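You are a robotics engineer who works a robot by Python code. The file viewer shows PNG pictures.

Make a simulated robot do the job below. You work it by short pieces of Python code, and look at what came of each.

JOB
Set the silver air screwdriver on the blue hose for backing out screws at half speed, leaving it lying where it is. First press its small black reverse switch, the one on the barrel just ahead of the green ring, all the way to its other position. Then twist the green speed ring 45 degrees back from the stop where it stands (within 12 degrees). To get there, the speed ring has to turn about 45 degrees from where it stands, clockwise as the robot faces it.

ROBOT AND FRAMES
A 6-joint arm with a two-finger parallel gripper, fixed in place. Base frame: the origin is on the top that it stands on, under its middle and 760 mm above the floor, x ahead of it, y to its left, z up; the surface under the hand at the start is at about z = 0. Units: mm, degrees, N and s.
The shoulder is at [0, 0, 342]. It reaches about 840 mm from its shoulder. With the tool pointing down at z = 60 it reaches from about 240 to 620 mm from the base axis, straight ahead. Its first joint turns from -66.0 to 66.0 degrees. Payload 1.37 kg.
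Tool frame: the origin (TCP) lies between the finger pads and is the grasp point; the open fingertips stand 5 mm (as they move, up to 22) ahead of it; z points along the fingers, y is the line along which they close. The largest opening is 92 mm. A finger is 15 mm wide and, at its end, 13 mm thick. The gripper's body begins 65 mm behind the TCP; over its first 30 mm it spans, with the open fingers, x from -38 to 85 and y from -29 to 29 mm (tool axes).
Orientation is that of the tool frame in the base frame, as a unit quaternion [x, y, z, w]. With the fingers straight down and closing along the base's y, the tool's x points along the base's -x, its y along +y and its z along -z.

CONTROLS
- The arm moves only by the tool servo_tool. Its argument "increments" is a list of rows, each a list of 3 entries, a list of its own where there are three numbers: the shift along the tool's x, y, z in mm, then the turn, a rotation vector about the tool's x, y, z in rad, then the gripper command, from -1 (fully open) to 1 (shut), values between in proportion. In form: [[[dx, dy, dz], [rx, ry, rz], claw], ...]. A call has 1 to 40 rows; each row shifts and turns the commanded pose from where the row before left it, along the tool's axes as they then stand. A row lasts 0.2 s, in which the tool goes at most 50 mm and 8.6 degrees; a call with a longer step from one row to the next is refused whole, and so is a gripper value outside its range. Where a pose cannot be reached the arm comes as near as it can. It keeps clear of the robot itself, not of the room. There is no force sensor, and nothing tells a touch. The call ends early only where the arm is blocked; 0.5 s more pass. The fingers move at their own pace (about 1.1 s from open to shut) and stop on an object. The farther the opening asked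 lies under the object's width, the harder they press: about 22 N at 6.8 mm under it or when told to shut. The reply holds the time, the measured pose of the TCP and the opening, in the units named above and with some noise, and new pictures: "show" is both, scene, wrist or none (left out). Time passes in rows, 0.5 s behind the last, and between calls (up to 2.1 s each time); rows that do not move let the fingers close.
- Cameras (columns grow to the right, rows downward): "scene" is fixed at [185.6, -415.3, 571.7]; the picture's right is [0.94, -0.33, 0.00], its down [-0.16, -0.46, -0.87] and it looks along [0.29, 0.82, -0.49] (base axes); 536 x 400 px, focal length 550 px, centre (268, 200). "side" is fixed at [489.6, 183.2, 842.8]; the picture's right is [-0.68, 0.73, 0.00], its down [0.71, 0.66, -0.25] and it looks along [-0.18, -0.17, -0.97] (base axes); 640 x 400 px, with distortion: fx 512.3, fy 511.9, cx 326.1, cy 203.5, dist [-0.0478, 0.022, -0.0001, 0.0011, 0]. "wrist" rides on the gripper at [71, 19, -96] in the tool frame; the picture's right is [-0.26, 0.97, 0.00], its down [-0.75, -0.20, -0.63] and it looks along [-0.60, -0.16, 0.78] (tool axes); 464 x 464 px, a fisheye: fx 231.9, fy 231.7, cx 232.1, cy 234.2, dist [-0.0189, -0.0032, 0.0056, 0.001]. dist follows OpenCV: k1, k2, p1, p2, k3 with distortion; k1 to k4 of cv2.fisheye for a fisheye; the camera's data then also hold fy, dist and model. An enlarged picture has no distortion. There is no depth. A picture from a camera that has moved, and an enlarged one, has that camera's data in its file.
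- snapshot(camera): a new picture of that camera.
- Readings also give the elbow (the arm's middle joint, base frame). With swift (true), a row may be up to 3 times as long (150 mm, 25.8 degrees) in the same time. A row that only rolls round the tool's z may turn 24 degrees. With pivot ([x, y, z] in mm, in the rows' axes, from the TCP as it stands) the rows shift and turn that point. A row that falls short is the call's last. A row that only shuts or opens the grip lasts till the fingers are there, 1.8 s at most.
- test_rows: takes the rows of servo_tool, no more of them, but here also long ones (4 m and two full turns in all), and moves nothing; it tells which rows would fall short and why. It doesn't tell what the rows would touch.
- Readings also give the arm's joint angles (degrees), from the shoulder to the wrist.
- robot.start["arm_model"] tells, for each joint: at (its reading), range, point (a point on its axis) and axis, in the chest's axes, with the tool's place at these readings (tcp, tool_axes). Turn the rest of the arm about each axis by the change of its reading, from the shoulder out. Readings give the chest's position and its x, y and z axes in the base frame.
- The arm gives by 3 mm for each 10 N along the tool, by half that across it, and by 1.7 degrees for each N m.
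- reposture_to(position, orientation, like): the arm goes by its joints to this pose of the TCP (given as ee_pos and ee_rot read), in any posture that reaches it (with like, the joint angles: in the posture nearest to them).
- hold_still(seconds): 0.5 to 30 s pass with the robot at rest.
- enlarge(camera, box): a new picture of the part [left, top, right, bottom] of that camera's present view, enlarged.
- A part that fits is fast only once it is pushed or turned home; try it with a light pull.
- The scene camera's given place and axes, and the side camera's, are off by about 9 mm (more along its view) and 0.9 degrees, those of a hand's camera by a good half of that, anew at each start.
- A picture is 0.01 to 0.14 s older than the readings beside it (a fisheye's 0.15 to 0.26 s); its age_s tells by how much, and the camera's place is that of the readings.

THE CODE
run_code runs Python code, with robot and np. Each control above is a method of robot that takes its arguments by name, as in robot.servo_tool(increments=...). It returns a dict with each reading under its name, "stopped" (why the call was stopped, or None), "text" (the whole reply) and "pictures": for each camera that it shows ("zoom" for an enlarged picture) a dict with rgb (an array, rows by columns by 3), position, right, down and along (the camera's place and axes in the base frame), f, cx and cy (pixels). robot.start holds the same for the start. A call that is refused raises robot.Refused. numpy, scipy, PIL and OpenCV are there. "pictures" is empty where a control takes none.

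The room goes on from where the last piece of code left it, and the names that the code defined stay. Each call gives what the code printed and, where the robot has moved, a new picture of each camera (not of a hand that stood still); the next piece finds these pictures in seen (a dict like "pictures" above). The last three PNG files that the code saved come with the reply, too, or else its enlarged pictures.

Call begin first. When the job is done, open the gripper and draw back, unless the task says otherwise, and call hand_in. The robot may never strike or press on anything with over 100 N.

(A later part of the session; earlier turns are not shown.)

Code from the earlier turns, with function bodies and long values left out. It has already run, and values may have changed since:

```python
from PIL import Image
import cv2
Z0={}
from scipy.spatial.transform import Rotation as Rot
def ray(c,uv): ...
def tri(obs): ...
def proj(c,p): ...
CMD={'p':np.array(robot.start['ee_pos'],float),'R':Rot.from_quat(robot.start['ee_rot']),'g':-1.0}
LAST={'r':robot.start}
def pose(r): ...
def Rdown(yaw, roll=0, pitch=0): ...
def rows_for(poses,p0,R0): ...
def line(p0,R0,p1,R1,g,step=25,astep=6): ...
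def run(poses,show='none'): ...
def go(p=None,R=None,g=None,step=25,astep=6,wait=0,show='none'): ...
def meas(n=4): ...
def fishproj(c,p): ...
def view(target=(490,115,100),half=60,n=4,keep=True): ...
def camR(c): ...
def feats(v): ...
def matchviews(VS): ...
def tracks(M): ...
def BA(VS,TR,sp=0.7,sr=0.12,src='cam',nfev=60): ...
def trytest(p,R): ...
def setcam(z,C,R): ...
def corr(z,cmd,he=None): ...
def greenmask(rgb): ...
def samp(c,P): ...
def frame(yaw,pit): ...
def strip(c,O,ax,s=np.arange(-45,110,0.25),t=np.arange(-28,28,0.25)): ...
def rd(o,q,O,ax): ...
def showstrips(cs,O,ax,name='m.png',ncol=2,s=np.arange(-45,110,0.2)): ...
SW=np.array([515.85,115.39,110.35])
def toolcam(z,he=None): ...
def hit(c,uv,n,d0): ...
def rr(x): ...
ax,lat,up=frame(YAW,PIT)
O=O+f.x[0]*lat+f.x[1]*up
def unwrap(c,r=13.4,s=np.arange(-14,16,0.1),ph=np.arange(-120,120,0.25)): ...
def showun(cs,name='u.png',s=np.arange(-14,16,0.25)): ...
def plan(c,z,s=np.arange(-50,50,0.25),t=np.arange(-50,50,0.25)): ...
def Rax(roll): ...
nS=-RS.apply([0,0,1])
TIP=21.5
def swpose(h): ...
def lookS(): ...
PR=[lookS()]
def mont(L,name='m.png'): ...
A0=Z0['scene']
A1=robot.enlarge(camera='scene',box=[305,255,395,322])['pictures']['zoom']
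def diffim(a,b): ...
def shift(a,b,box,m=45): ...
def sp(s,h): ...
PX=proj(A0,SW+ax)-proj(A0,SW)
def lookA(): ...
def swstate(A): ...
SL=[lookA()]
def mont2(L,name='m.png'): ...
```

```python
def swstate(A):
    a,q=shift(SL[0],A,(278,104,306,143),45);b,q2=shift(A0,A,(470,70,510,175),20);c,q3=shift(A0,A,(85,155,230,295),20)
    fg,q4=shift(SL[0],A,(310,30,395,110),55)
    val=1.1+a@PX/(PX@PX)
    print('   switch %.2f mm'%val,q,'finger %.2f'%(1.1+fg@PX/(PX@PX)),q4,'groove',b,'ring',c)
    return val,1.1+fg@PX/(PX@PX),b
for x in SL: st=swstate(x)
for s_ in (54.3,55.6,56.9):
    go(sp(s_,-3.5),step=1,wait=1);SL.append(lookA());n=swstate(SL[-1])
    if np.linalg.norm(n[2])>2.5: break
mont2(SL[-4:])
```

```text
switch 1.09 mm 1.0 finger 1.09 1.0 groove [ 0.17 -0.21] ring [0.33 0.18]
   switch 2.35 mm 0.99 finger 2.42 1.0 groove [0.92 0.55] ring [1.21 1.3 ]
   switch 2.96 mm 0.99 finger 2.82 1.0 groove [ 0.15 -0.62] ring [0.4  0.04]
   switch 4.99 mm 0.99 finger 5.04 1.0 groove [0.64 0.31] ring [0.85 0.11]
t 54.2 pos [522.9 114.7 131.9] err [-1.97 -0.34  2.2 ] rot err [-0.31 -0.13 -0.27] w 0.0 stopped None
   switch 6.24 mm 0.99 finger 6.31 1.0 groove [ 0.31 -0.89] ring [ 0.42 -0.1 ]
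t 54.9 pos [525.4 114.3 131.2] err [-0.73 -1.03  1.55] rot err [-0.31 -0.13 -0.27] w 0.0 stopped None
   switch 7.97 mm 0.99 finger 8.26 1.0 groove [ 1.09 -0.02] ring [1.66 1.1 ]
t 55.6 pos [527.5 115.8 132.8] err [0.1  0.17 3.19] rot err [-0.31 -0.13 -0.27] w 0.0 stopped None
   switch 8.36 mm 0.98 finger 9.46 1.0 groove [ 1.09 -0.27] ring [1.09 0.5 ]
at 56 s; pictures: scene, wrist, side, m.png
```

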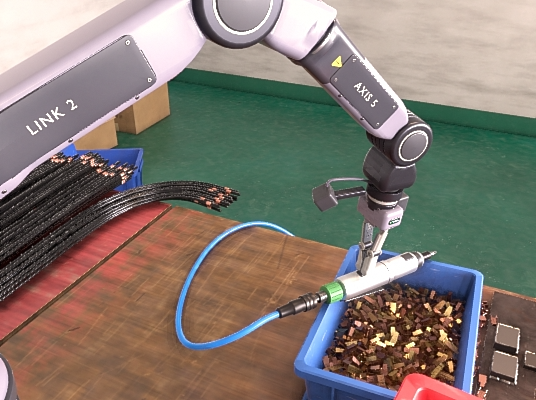

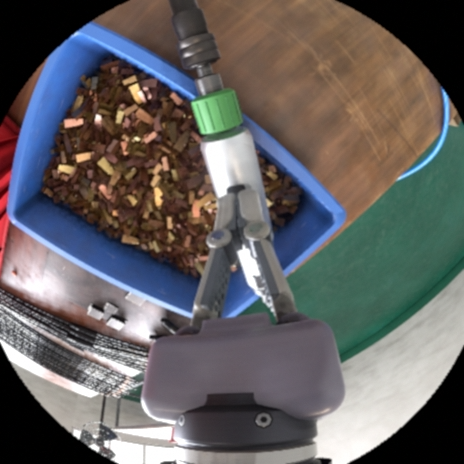

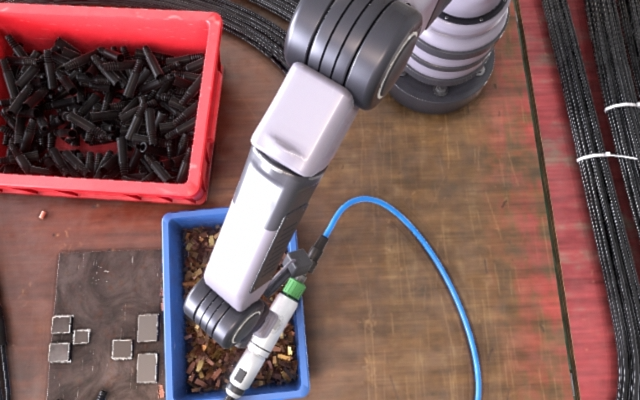

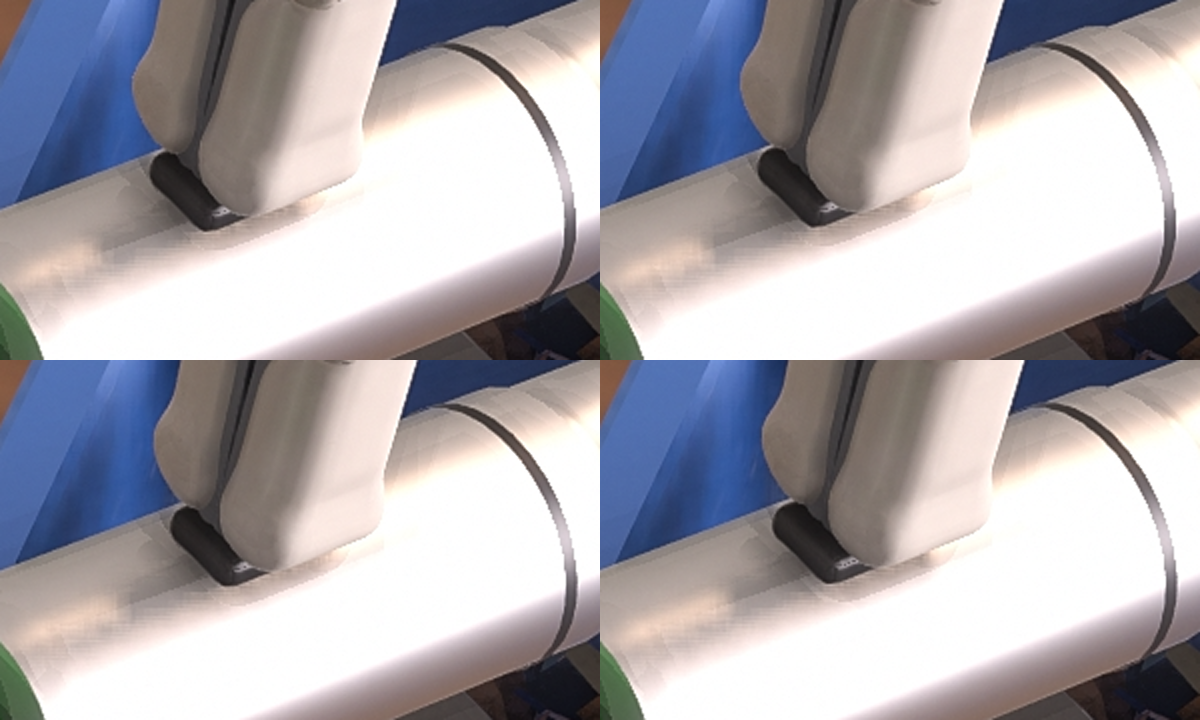

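```python
go(sp(58.6,-3.5),step=1,wait=1);SL.append(lookA());swstate(SL[-1])
go(sp(59.2,3),step=2)
go(sp(59,40),step=12,wait=1)
A2=lookA()
def swfree(A):
    a,q=shift(A0,A,(275,85,372,145));print('switch travel %.2f'%(a@PX/(PX@PX)),q,'groove',shift(A0,A,(470,70,510,175),20),'bit side lever',shift(A0,A,(230,195,480,285),10))
swfree(A2)
Image.fromarray(cv2.resize(diffim(A0,A2),None,fx=2,fy=2,interpolation=cv2.INTER_CUBIC)).save('d.png')
```

```text
t 56.3 pos [528.6 116.2 131.9] err [-0.45  0.19  2.34] rot err [-0.35  0.11 -0.48] w 0.0 stopped None
   switch 8.35 mm 0.97 finger 10.73 1.0 groove [ 1.05 -0.43] ring [ 0.97 -0.19]
t 57.4 pos [529.7 114.3 135.9] err [-0.32 -1.13 -0.09] rot err [-0.33 -0.01 -0.37] w 0.0 stopped None
t 58.8 pos [531.3 110.6 172.1] err [-0.7  -0.66 -0.6 ] rot err [-0.33 -0.01 -0.37] w 0.0 stopped None
switch travel 8.30 0.98 groove (array([ 0.9 , -0.69]), 1.0) bit side lever (array([ 0.97, -0.92]), 0.98)
at 59 s; pictures: scene, wrist, side, d.png
```

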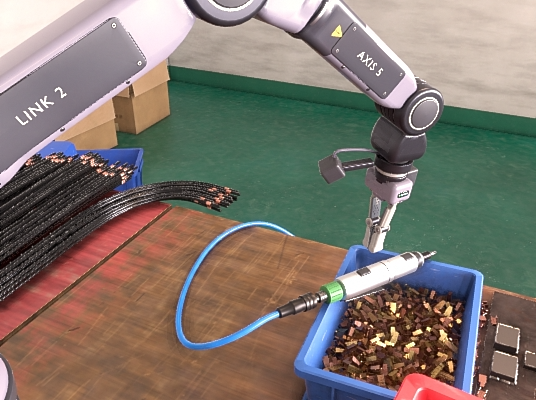

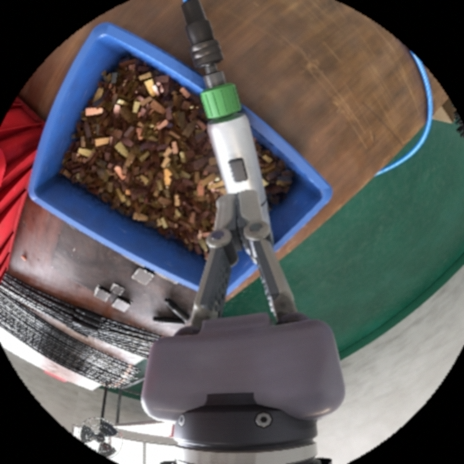

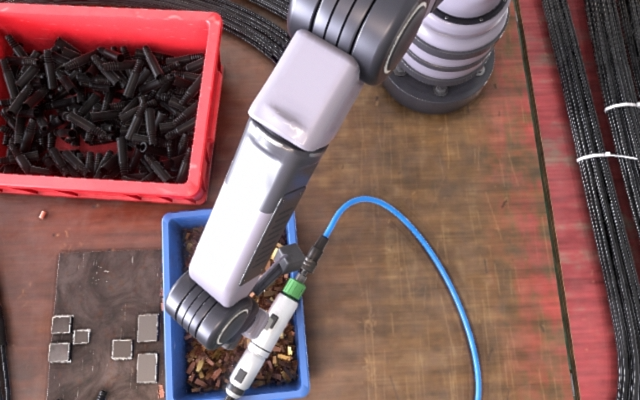

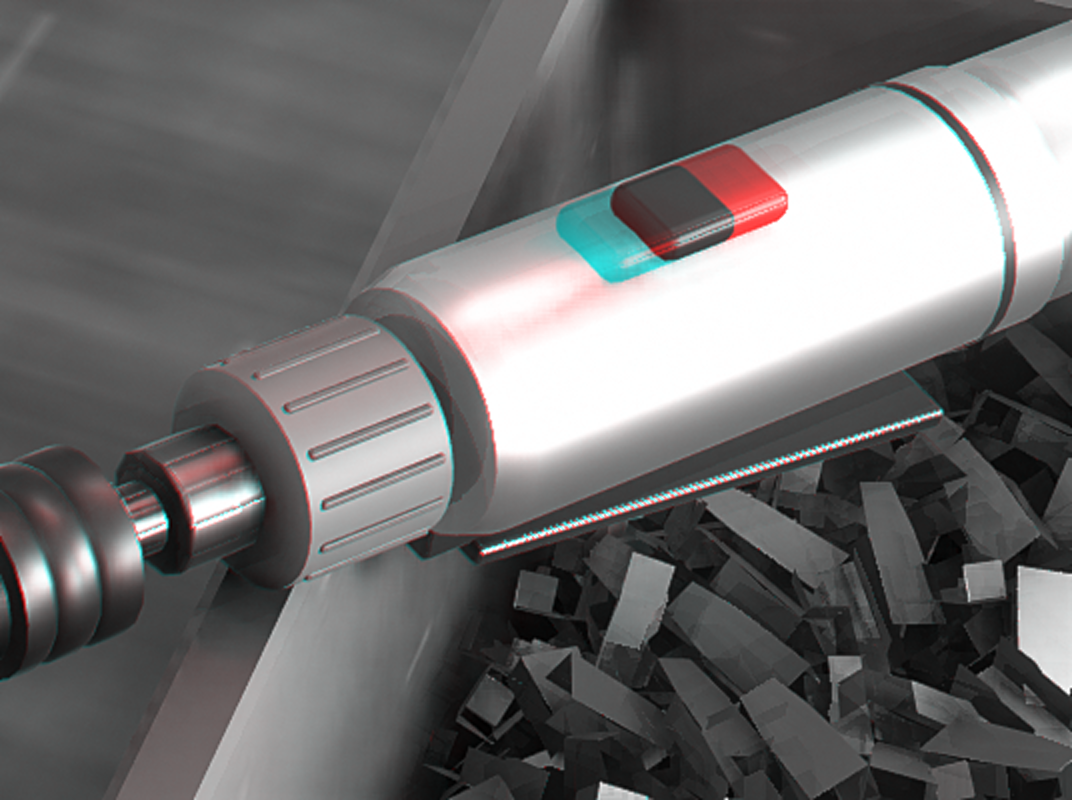

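```python
O0=O.copy();O=O0+0.3*ax
def rp(roll,h=0,s=1.0,dl=0):
    R=Rax(roll);return O+s*ax+dl*lat-(TIP-6+h)*R.apply([0,0,1]),R
G42=1-2*42/92
go(*rp(0,55),g=G42,wait=3)
go(*rp(-22,35),step=10,astep=4,wait=1)
go(*rp(-22,22),step=5,wait=2)
def lookR(box=[185,140,295,250]):
    w=robot.enlarge(camera='wrist',box=box)['pictures']['zoom']
    s=lookA()
    return dict(w=corr(w,(CMD['p'].copy(),CMD['R'])),s=s,cmd=(CMD['p'].copy(),CMD['R']),r=LAST['r'])
RL=[lookR()]
def overlay(c):
    im=np.ascontiguousarray(c['rgb']).copy();im=cv2.resize(im,None,fx=2,fy=2,interpolation=cv2.INTER_CUBIC)
    a=np.radians(np.arange(0,360,4))
    for s_ in (-9,11.5):
        P=O+s_*ax+13.3*(np.cos(a)[:,None]*up-np.sin(a)[:,None]*lat)
        for u in proj(c,P)*2: cv2.circle(im,(int(u[0]),int(u[1])),1,(255,0,0),-1)
    return im
Image.fromarray(overlay(RL[0]['w'])).save('o.png');Image.fromarray(RL[0]['s']['rgb']).save('s.png')
```

```text
t 60.0 pos [471.5 106.5 164.6] err [-1.81 -1.15 -0.37] rot err [ 0.09  0.01 -0.29] w 41.8 stopped None
t 61.6 pos [468.4 126.2 141.3] err [ 0.14  0.31 -0.  ] rot err [-0.16 -0.17 -0.26] w 41.8 stopped None
t 62.7 pos [468.6 119.2 129.6] err [-0.39 -1.86  0.35] rot err [-0.05 -0.18 -0.37] w 41.8 stopped None
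at 63 s; pictures: scene, wrist, side, o.png, s.png
```

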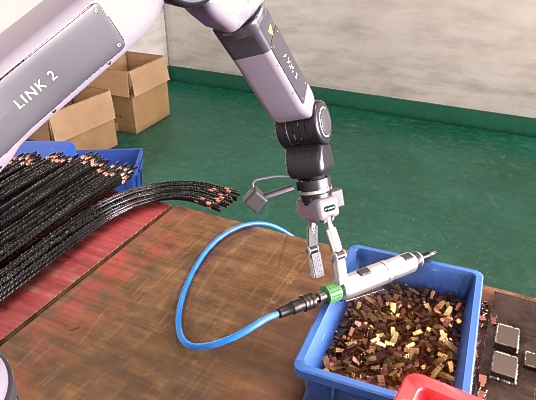

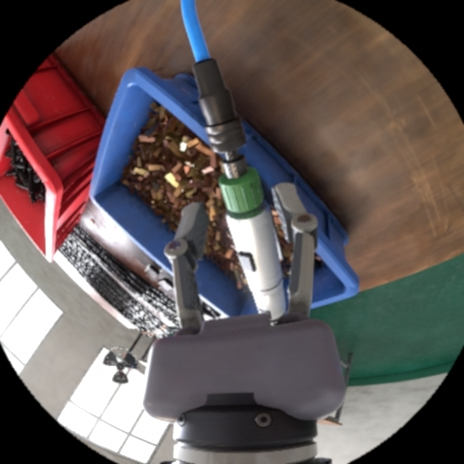

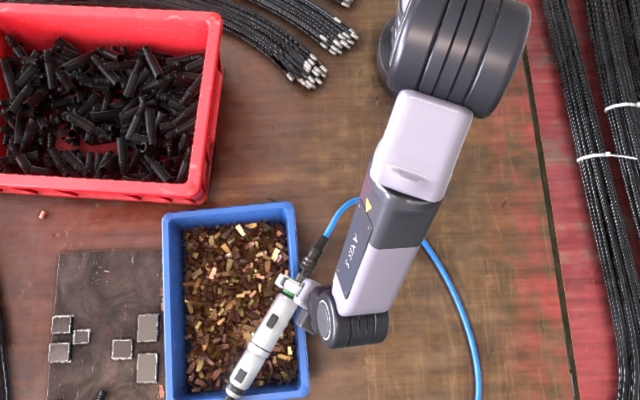

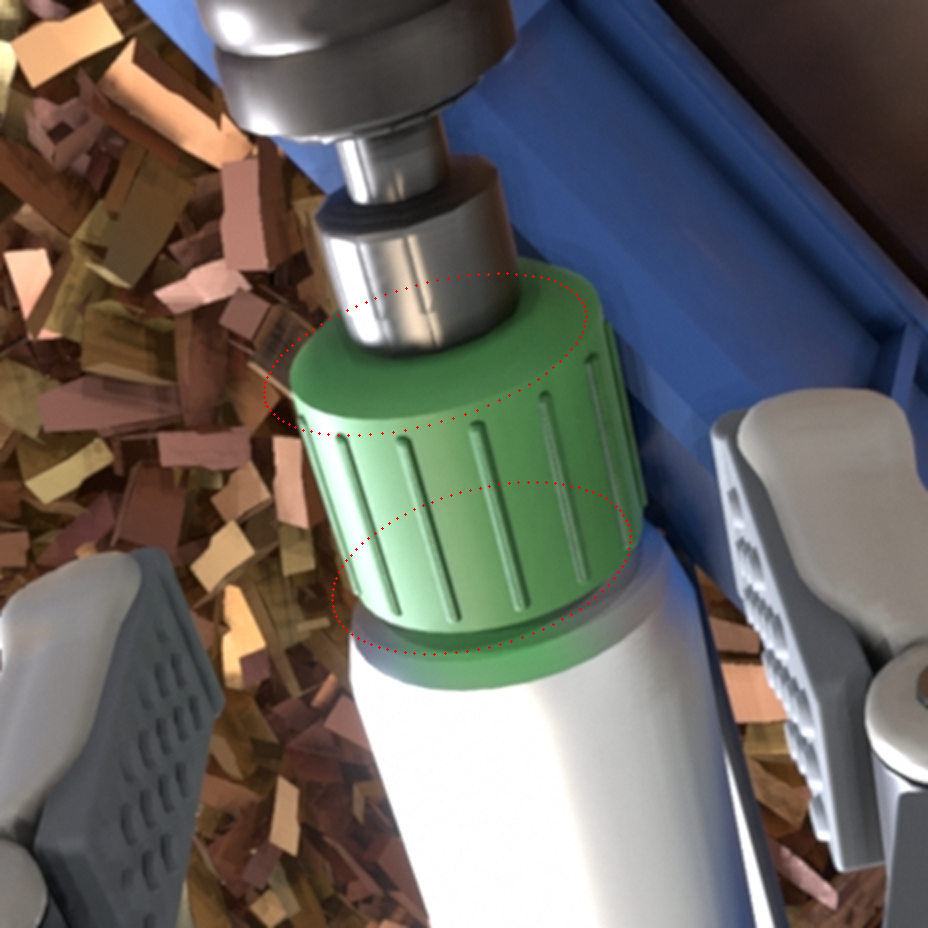

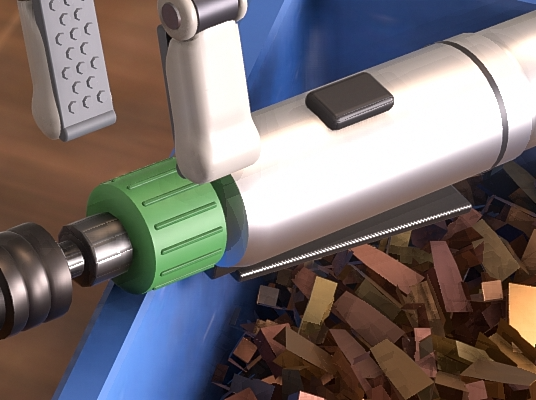

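```python
go(*rp(-22,0,s=0.3,dl=0.8),step=5,wait=2)
RL.append(lookR())
Image.fromarray(overlay(RL[-1]['w'])).save('o.png');Image.fromarray(RL[-1]['s']['rgb']).save('s.png')
def ringlat(L):
    c=L['w'];im,P,s,t=strip(c,O,ax,np.arange(0,8.1,1),np.arange(-22,22,0.05))
    gn=(im[...,1]-np.maximum(im[...,0],im[...,2]))/(im.sum(-1)/3+20)
    e=np.array([[t[np.where(gn[:,k]>0.05)[0][0]],t[np.where(gn[:,k]>0.05)[0][-1]]] for k in range(len(s))])
    m=np.median(e,0);ctr=P[np.argmin(abs(t-m.mean())),0]
    print('edges',m,'ring centre in tool frame',L['cmd'][1].inv().apply(ctr-L['cmd'][0]))
ringlat(RL[-1])
```

```text
t 64.2 pos [468.6 112.3 109.2] err [-0.76 -1.21  0.31] rot err [-0.05 -0.16 -0.26] w 41.8 stopped None
edges [-21.85  15.7 ] ring centre in tool frame [ 0.3  -3.81 15.39]
at 64 s; pictures: scene, wrist, side, o.png, s.png
```

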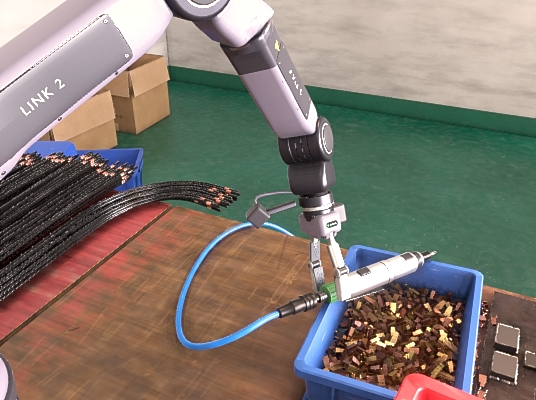

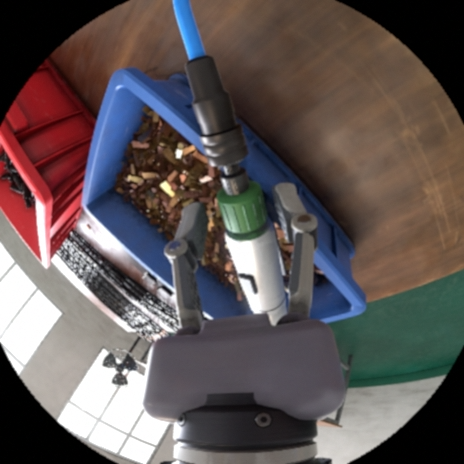

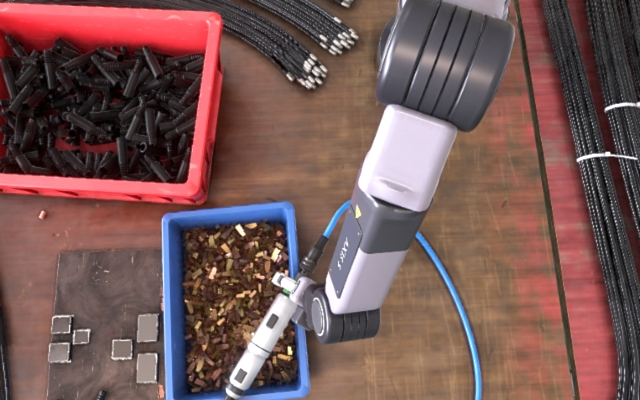

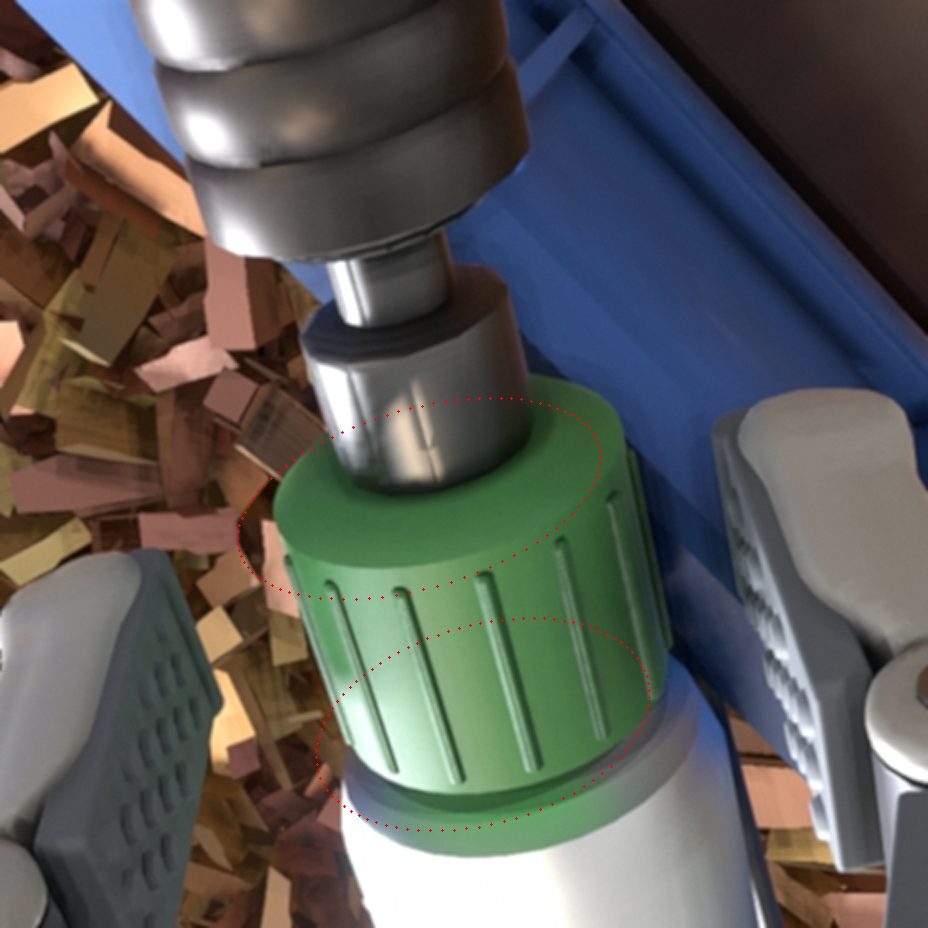

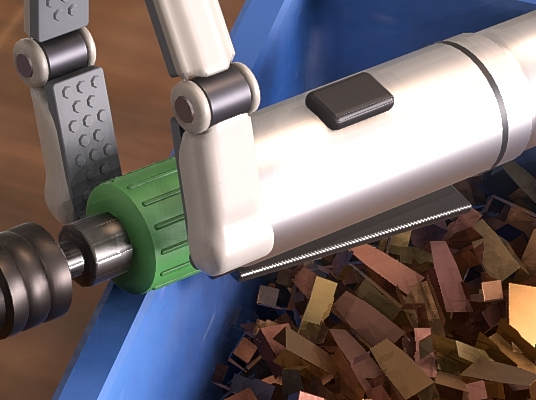

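```python
def ringlat(L):
    c=L['w'];im,P,s,t=strip(c,O,ax,np.arange(0,8.1,1),np.arange(-22,22,0.05))
    gn=(im[...,1]-np.maximum(im[...,0],im[...,2]))/(im.sum(-1)/3+20)
    m=np.median(gn,1)>0.05;i0=len(t)//2
    lo=i0-np.argmin(m[i0::-1]);hi=i0+np.argmin(m[i0:])
    ctr=P[(lo+hi)//2,0]
    print('edges',t[lo],t[hi],'ring centre in tool frame',L['cmd'][1].inv().apply(ctr-L['cmd'][0]))
ringlat(RL[-1])
go(*rp(-22,0,s=0,dl=1.8),step=5,wait=2)
RL.append(lookR());ringlat(RL[-1])
gw=lambda w:1-2*w/92
go(g=gw(32),wait=3)
RL.append(lookR());ringlat(RL[-1])
Image.fromarray(overlay(RL[-1]['w'])).save('o.png');Image.fromarray(RL[-1]['s']['rgb']).save('s.png')
```

```text
edges -10.649999999999839 15.75000000000054 ring centre in tool frame [ 0.3   1.79 16.13]
t 64.9 pos [467.2 114.5 109.2] err [-1.64  0.09  0.3 ] rot err [-0.05 -0.16 -0.26] w 41.8 stopped None
edges -10.899999999999842 15.450000000000529 ring centre in tool frame [-0.    0.56 16.49]
t 66.1 pos [466.7 114.5 109.1] err [-2.14  0.09  0.2 ] rot err [-0.05 -0.16 -0.26] w 32.2 stopped None
edges -11.049999999999844 15.350000000000534 ring centre in tool frame [-0.    0.46 16.47]
at 66 s; pictures: scene, wrist, side, o.png, s.png
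```

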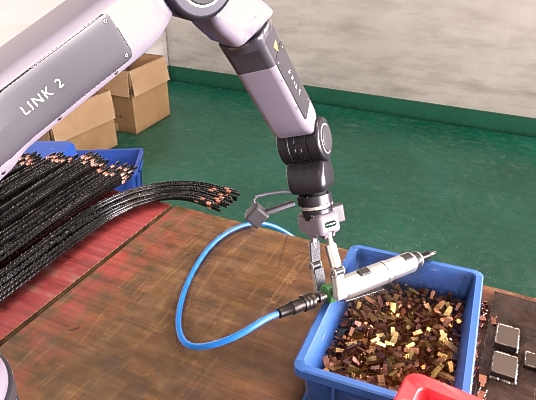

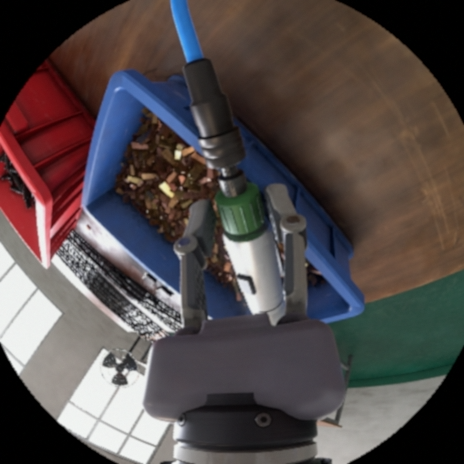

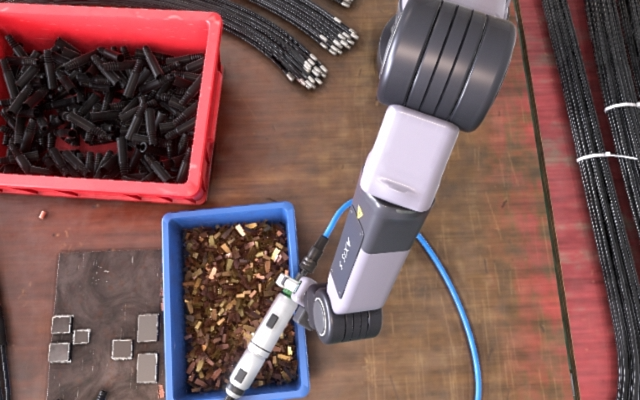

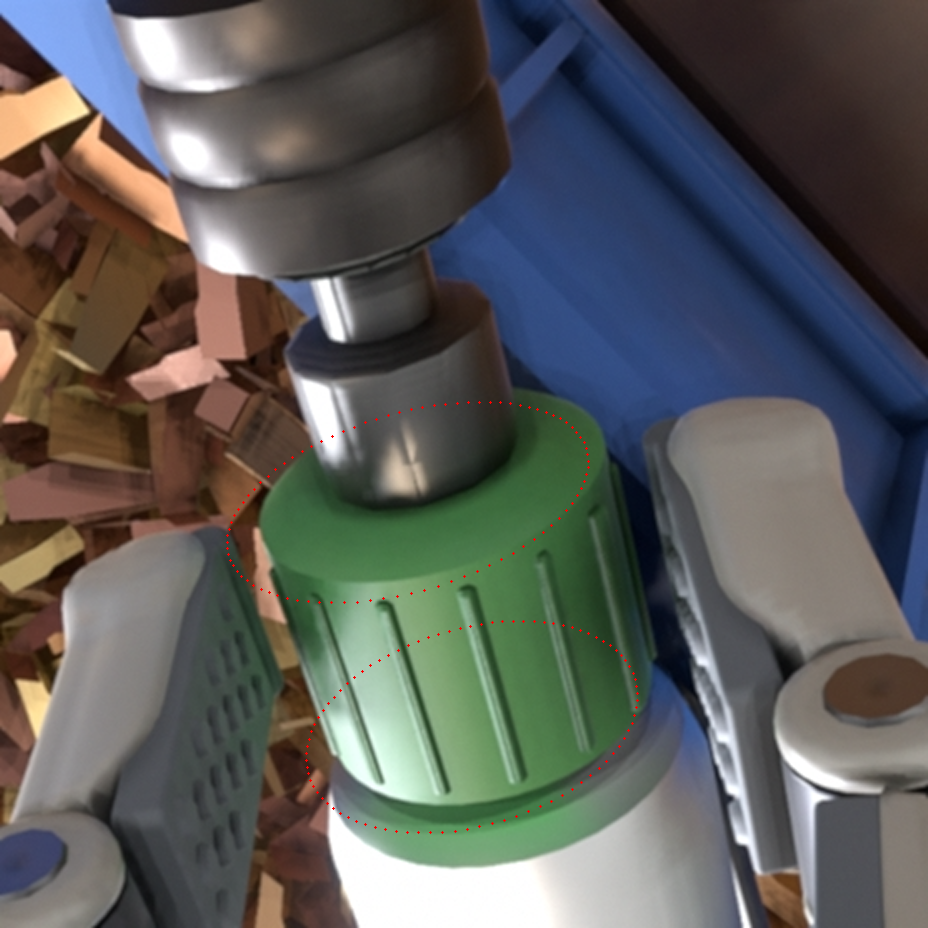

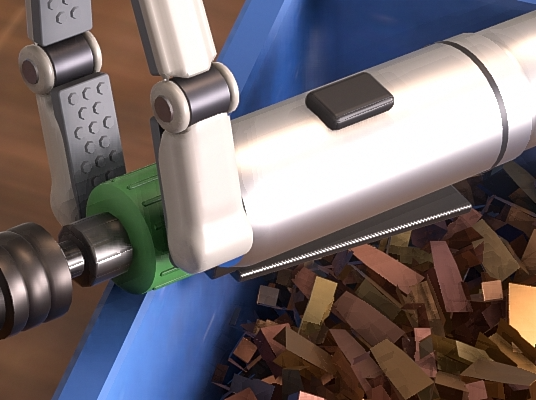

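```python
def barrel(A):
    a,q=shift(A2,A,(303,72,398,132),30);b,q2=shift(A2,A,(470,70,510,175),20);c,q3=shift(A2,A,(330,200,480,255),20);d_,q4=shift(A2,A,(2,225,70,335),20)
    print('   switch',a,q,'groove',b,q2,'lever',c,q3,'coupler',d_,q4)
    return a,b,c,d_
print('px/mm lat',proj(A0,O+lat)-proj(A0,O),'up',proj(A0,O+up)-proj(A0,O))
go(g=gw(21.5),wait=3)
RL.append(lookR());ringlat(RL[-1]);barrel(RL[-1]['s']);I0=len(RL)-1
def turn(r0,r1,dl=1.8,h=0,st=2):
    n=int(np.ceil(abs(r1-r0)/st))
    ps=[(*rp(r,h,s=0,dl=dl),CMD['g']) for r in np.linspace(r0,r1,n+1)[1:]]
    run(ps+[ps[-1]])
    RL.append(lookR());ringlat(RL[-1]);return barrel(RL[-1]['s'])
turn(-22,-14)
def mont3(L,name='m.png'):
    Image.fromarray(np.vstack([np.hstack([cv2.resize(x['w']['rgb'],(536,536)) for x in L]),np.hstack([x['s']['rgb'] for x in L])])).save(name)
mont3(RL[-2:])
```

```text
px/mm lat [-2.77 -2.37] up [ 0.39 -3.51]
t 67.5 pos [466.7 114.6 109.1] err [-2.14  0.19  0.2 ] rot err [-0.05 -0.16 -0.26] w 26.0 stopped None
edges -13.799999999999883 14.60000000000052 ring centre in tool frame [-0.   -1.27 16.23]
   switch [0.2  0.04] 0.98 groove [ 0.1  -0.09] 1.0 lever [ 0.67 -0.02] 0.97 coupler [0.21 0.09] 0.99
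t 68.7 pos [467.3 112.9 110.3] err [-2.03  0.48  0.73] rot err [-0.46 -0.1  -0.41] w 26.0 stopped None
edges -13.699999999999882 14.650000000000517 ring centre in tool frame [-0.  -1.3 16. ]
   switch [8.43 9.04] 0.9 groove [1.97 1.21] 1.0 lever [-4.02 -8.96] 0.74 coupler [1.63 2.17] 0.98
at 69 s; pictures: scene, wrist, side, m.png
```

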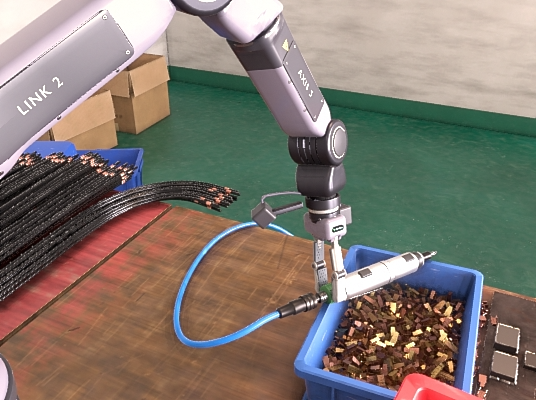

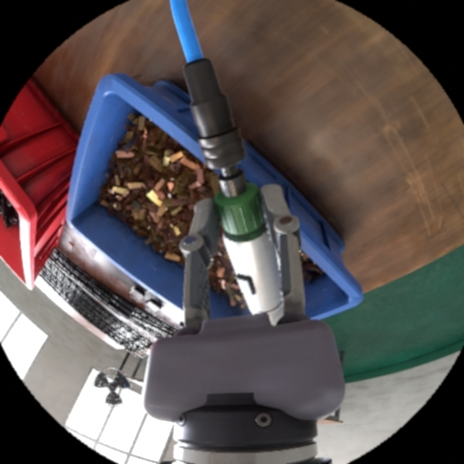

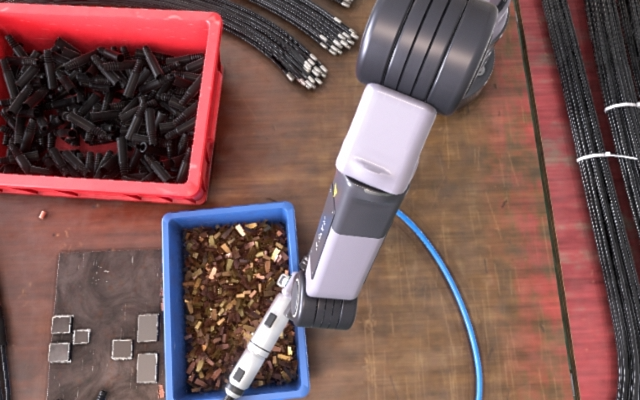

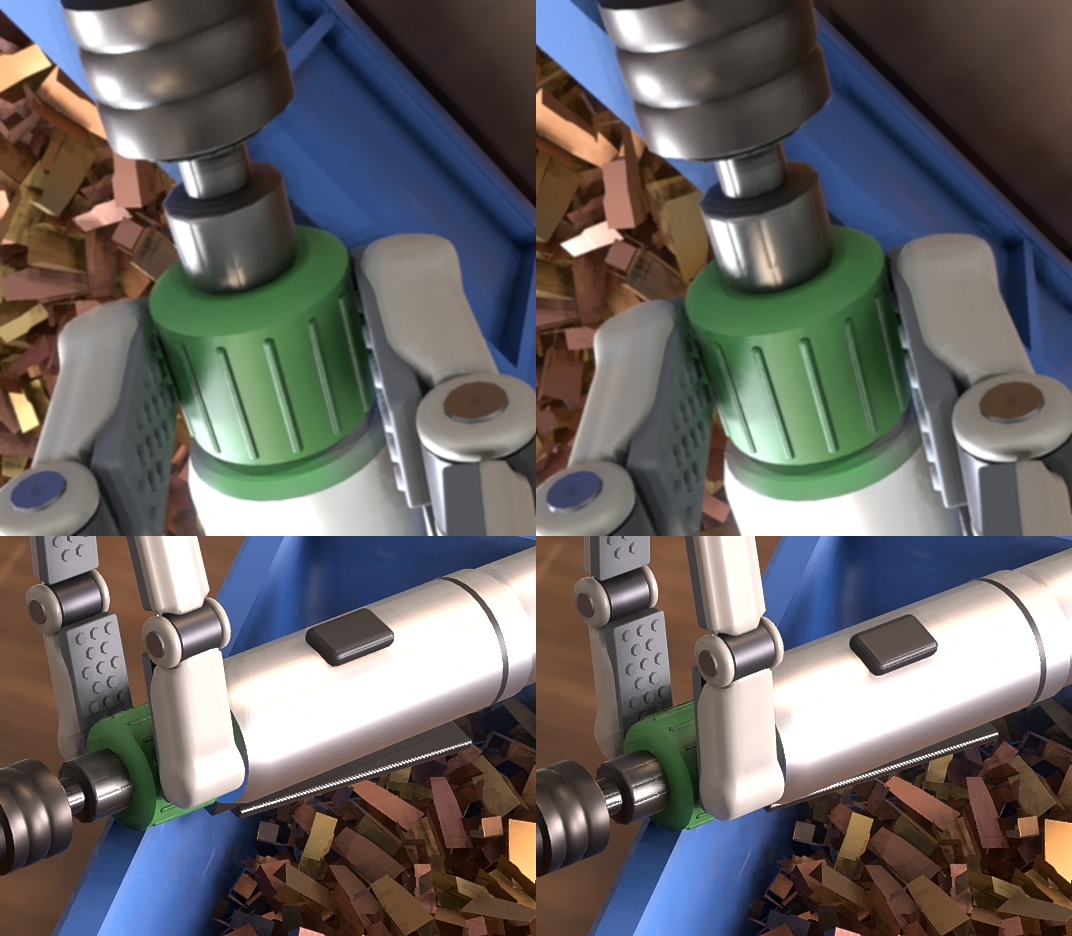

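```python
s1=robot.snapshot(camera='scene')['pictures']['scene'];s2=robot.snapshot(camera='side')['pictures']['side']
Image.fromarray(cv2.resize(diffim(robot.start['pictures']['scene'],s1)[180:400,150:500],None,fx=3.5,fy=3.5,interpolation=cv2.INTER_CUBIC)).save('d.png')
Image.fromarray(cv2.resize(diffim(RL[I0]['s'],RL[-1]['s']),None,fx=2,fy=2,interpolation=cv2.INTER_CUBIC)).save('d2.png')
e=robot.enlarge(camera='wrist',box=[215,200,335,320])['pictures']['zoom']
Image.fromarray(e['rgb']).resize((928,928)).save('e.png')
```

```text
at 69 s; pictures: d.png, d2.png, e.png
```

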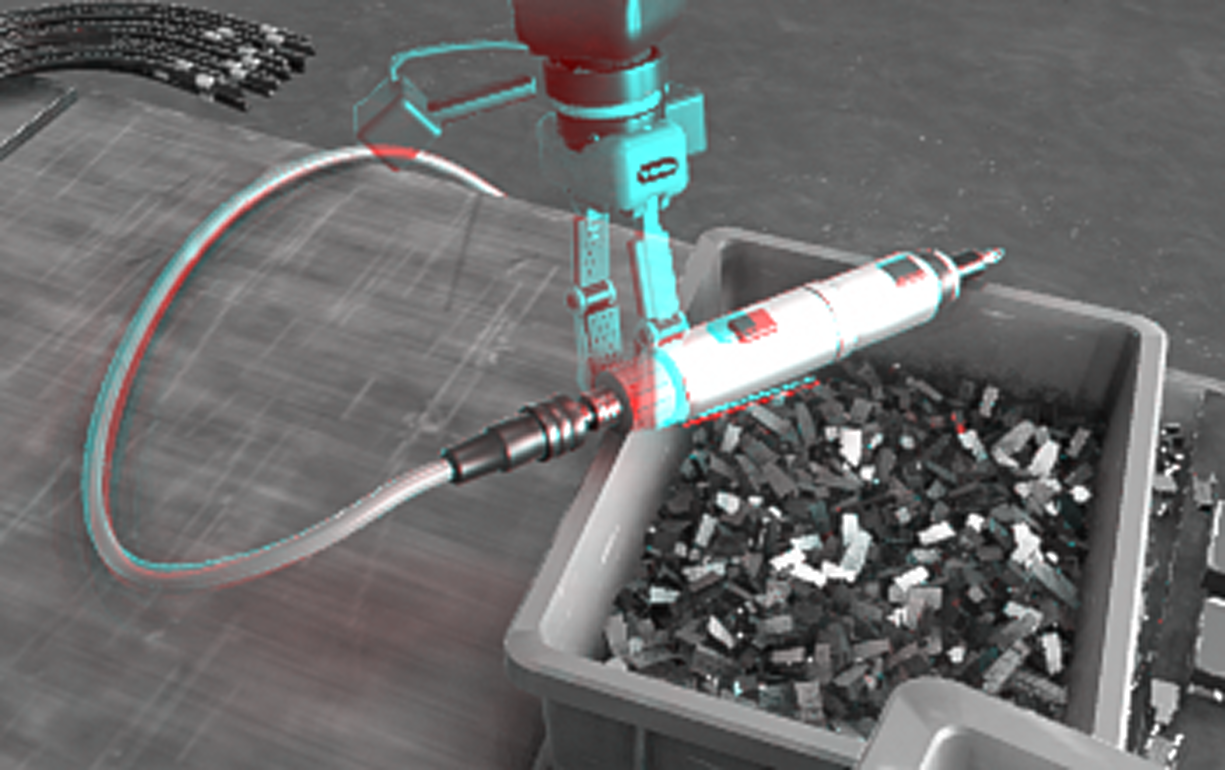

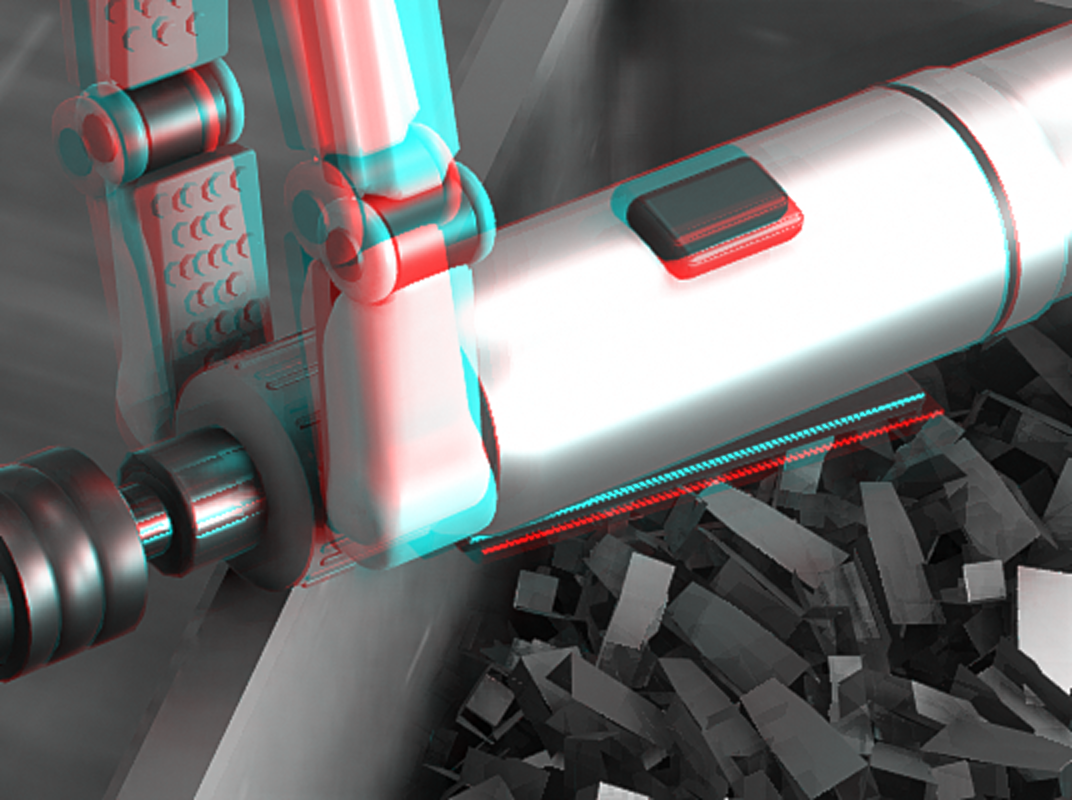

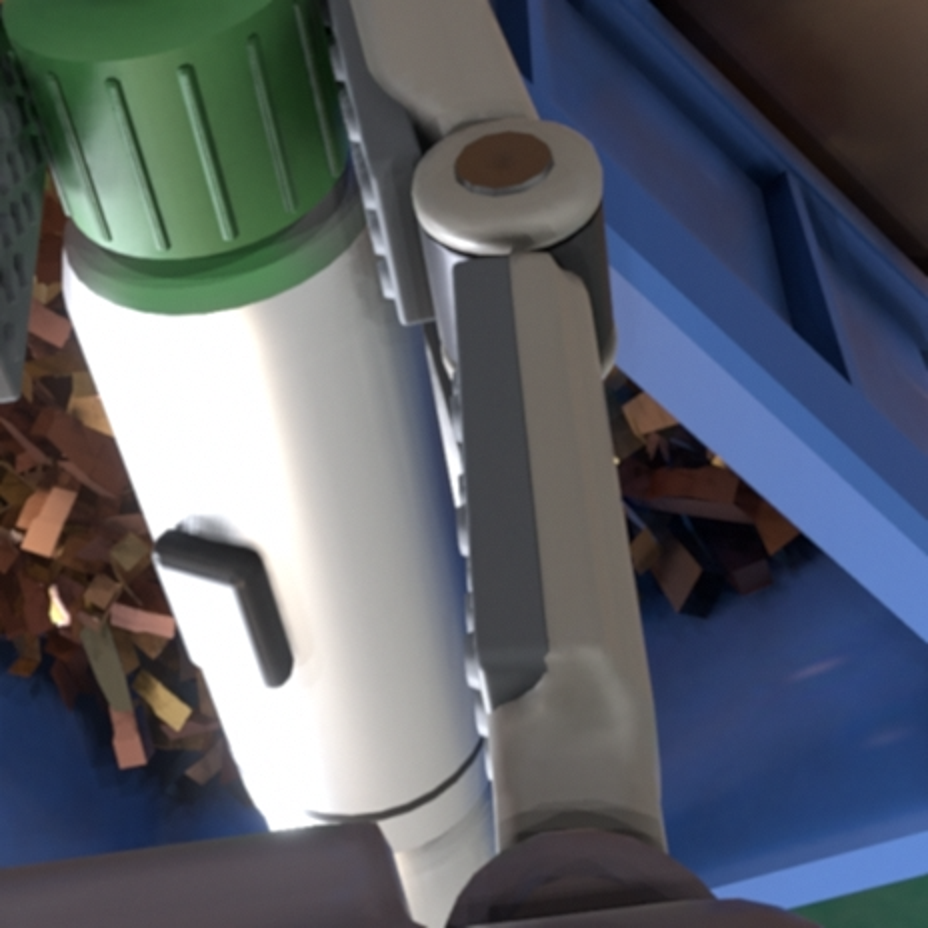

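```python
print('lever under the earlier 17 N press',shift(PR[0]['s'],PR[6]['s'],(260,285,420,345),10),'groove',shift(PR[0]['s'],PR[6]['s'],(415,160,460,260),10))
def rpF(roll,F,dl=1.8):
    p,R=rp(roll,0,s=0,dl=dl)
    ft=R.inv().apply([0,0,-F])
    return p+R.apply(ft*np.array([0.15,0.15,0.3])),R
def rollest(A):
    a,b,c,d_=barrel(A)
    tr=0.5*(b+d_)*0+ (0.7*b+0.3*d_)
    best=None
    S0=O+54.2*ax+18.5*nS
    for th in np.arange(-15,30,0.1):
        q=O+Rot.from_rotvec(ax*np.radians(th)).apply(S0-O)
        e=np.linalg.norm(proj(A0,q)-proj(A0,S0)-(a-tr))
        if best is None or e<best[0]: best=(e,th)
    print('   barrel roll %.1f (res %.1f)'%(best[1],best[0]));return best[1]
def turnF(r0,r1,F0,F1,dl=1.8,st=2):
    n=max(2,int(np.ceil(max(abs(r1-r0)/st,abs(F1-F0)/3))))
    ps=[(*rpF(r,F,dl),CMD['g']) for r,F in zip(np.linspace(r0,r1,n+1)[1:],np.linspace(F0,F1,n+1)[1:])]
    run(ps+[ps[-1]])
    RL.append(lookR());RL[-1]['roll']=r1;return rollest(RL[-1]['s'])
rollest(RL[-1]['s'])
turnF(-14,-22,0,0)
go(g=gw(18.5),wait=3)
turnF(-22,-22,0,10)
mont3([RL[I0]]+RL[-2:])
```

```text
lever under the earlier 17 N press (array([ 0.72, -0.01]), 0.98) groove (array([-0.05, -0.05]), 1.0)
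   switch [8.43 9.04] 0.9 groove [1.97 1.21] 1.0 lever [-4.02 -8.96] 0.74 coupler [1.63 2.17] 0.98
   barrel roll 7.8 (res 0.6)
t 70.5 pos [467.5 112.9 110. ] err [-1.34 -1.51  1.1 ] rot err [-0.18 -0.06 -0.28] w 26.0 stopped None
   switch [1.28 0.03] 0.98 groove [1.77 0.84] 0.99 lever [2.99 1.  ] 0.95 coupler [2.3  0.96] 0.98
   barrel roll -0.8 (res 0.2)
t 71.5 pos [467.5 112.7 110. ] err [-1.34 -1.71  1.1 ] rot err [-0.18 -0.06 -0.28] w 26.0 stopped None
t 72.6 pos [467.5 112.7 110. ] err [-1.42 -1.2   3.89] rot err [-0.18 -0.06 -0.28] w 26.0 stopped None
   switch [1.83 0.18] 0.98 groove [1.93 0.8 ] 1.0 lever [0.95 1.94] 0.95 coupler [2.89 1.9 ] 0.99
   barrel roll -0.8 (res 0.4)
at 73 s; pictures: scene, wrist, side, m.png
```

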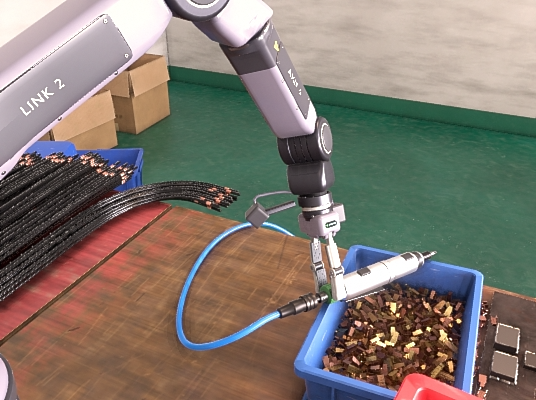

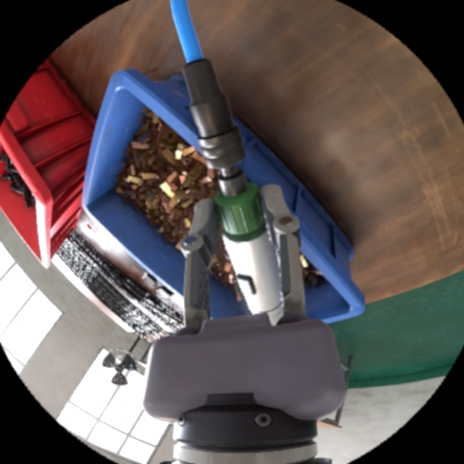

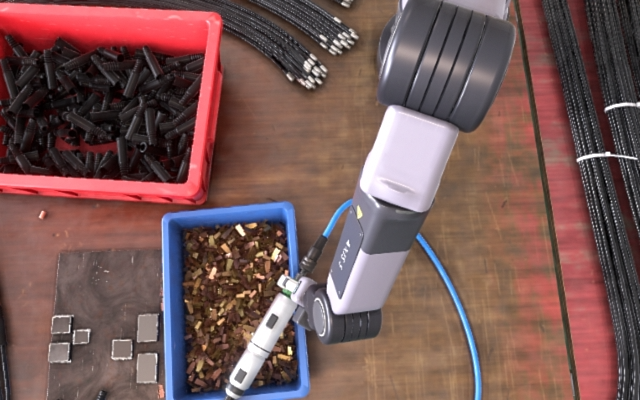

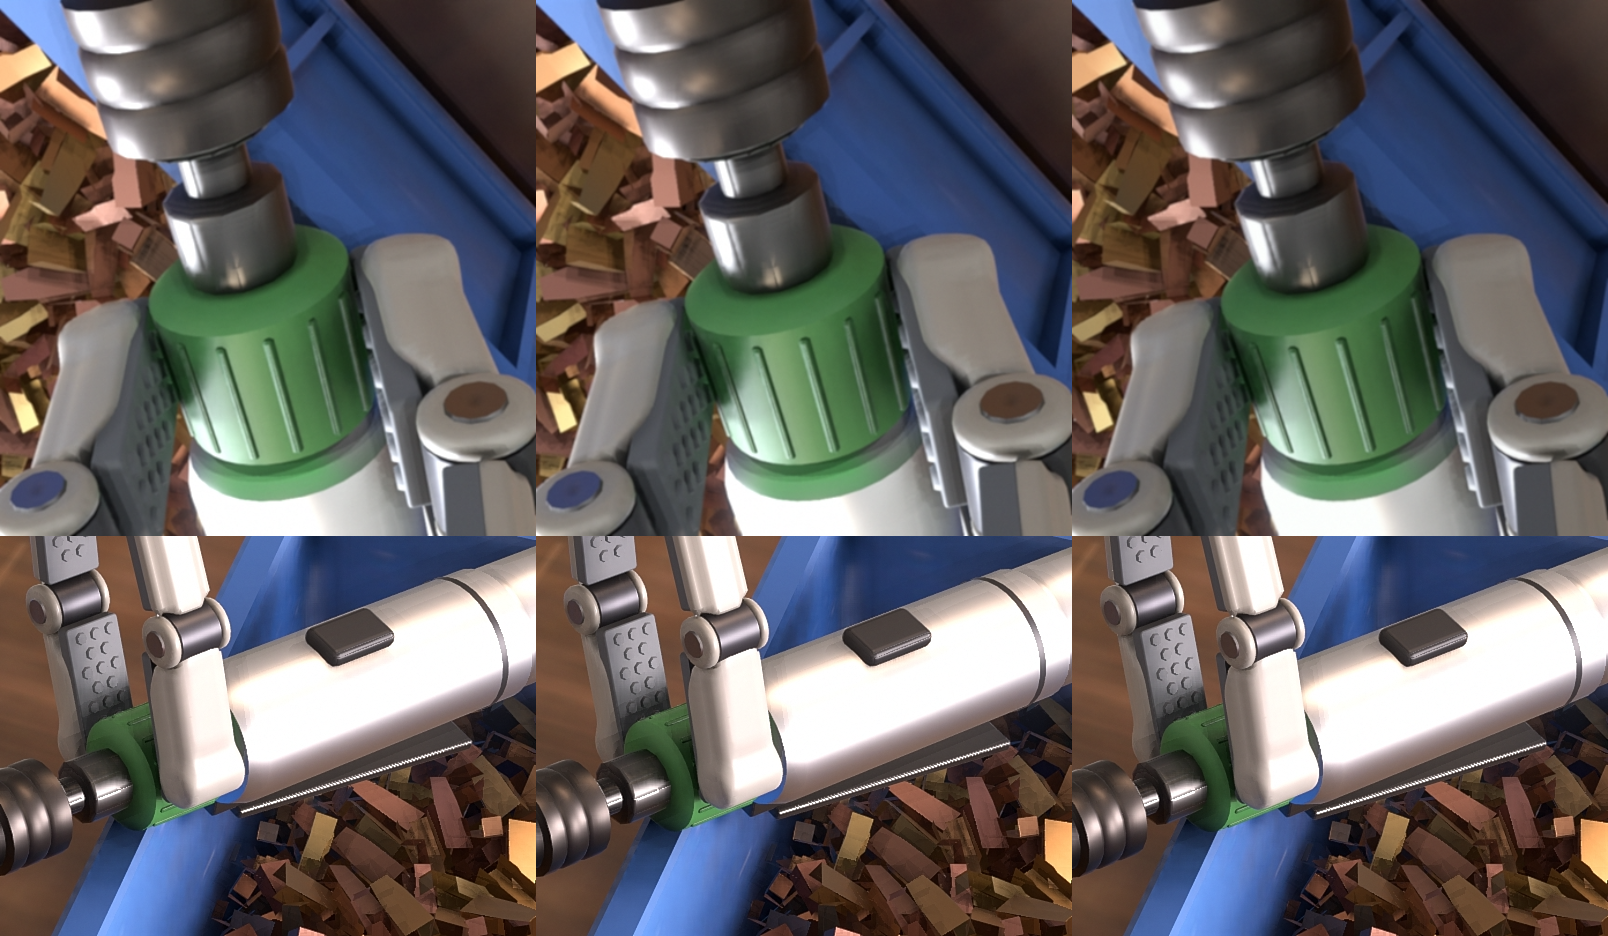

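```python
turnF(-22,-18,10,10);turnF(-18,-14,10,10)
mont3(RL[-3:])
```

```text
t 73.3 pos [467.9 111.9 108.7] err [-1.24 -1.09  2.29] rot err [-0.3  -0.17 -0.17] w 26.0 stopped None
   switch [6.71 5.82] 0.94 groove [3.86 2.72] 0.99 lever [-0.53 -0.84] 0.85 coupler [5.33 4.68] 0.98
   barrel roll 2.8 (res 0.1)
t 74.1 pos [467.9 109.1 109.5] err [-1.46 -2.96  2.84] rot err [-0.48 -0.07 -0.17] w 26.0 stopped None
   switch [11.45 10.97] 0.9 groove [4.89 3.18] 0.99 lever [-4.08 -5.21] 0.75 coupler [6.93 6.5 ] 0.98
   barrel roll 7.1 (res 0.5)
at 74 s; pictures: scene, wrist, side, m.png
```

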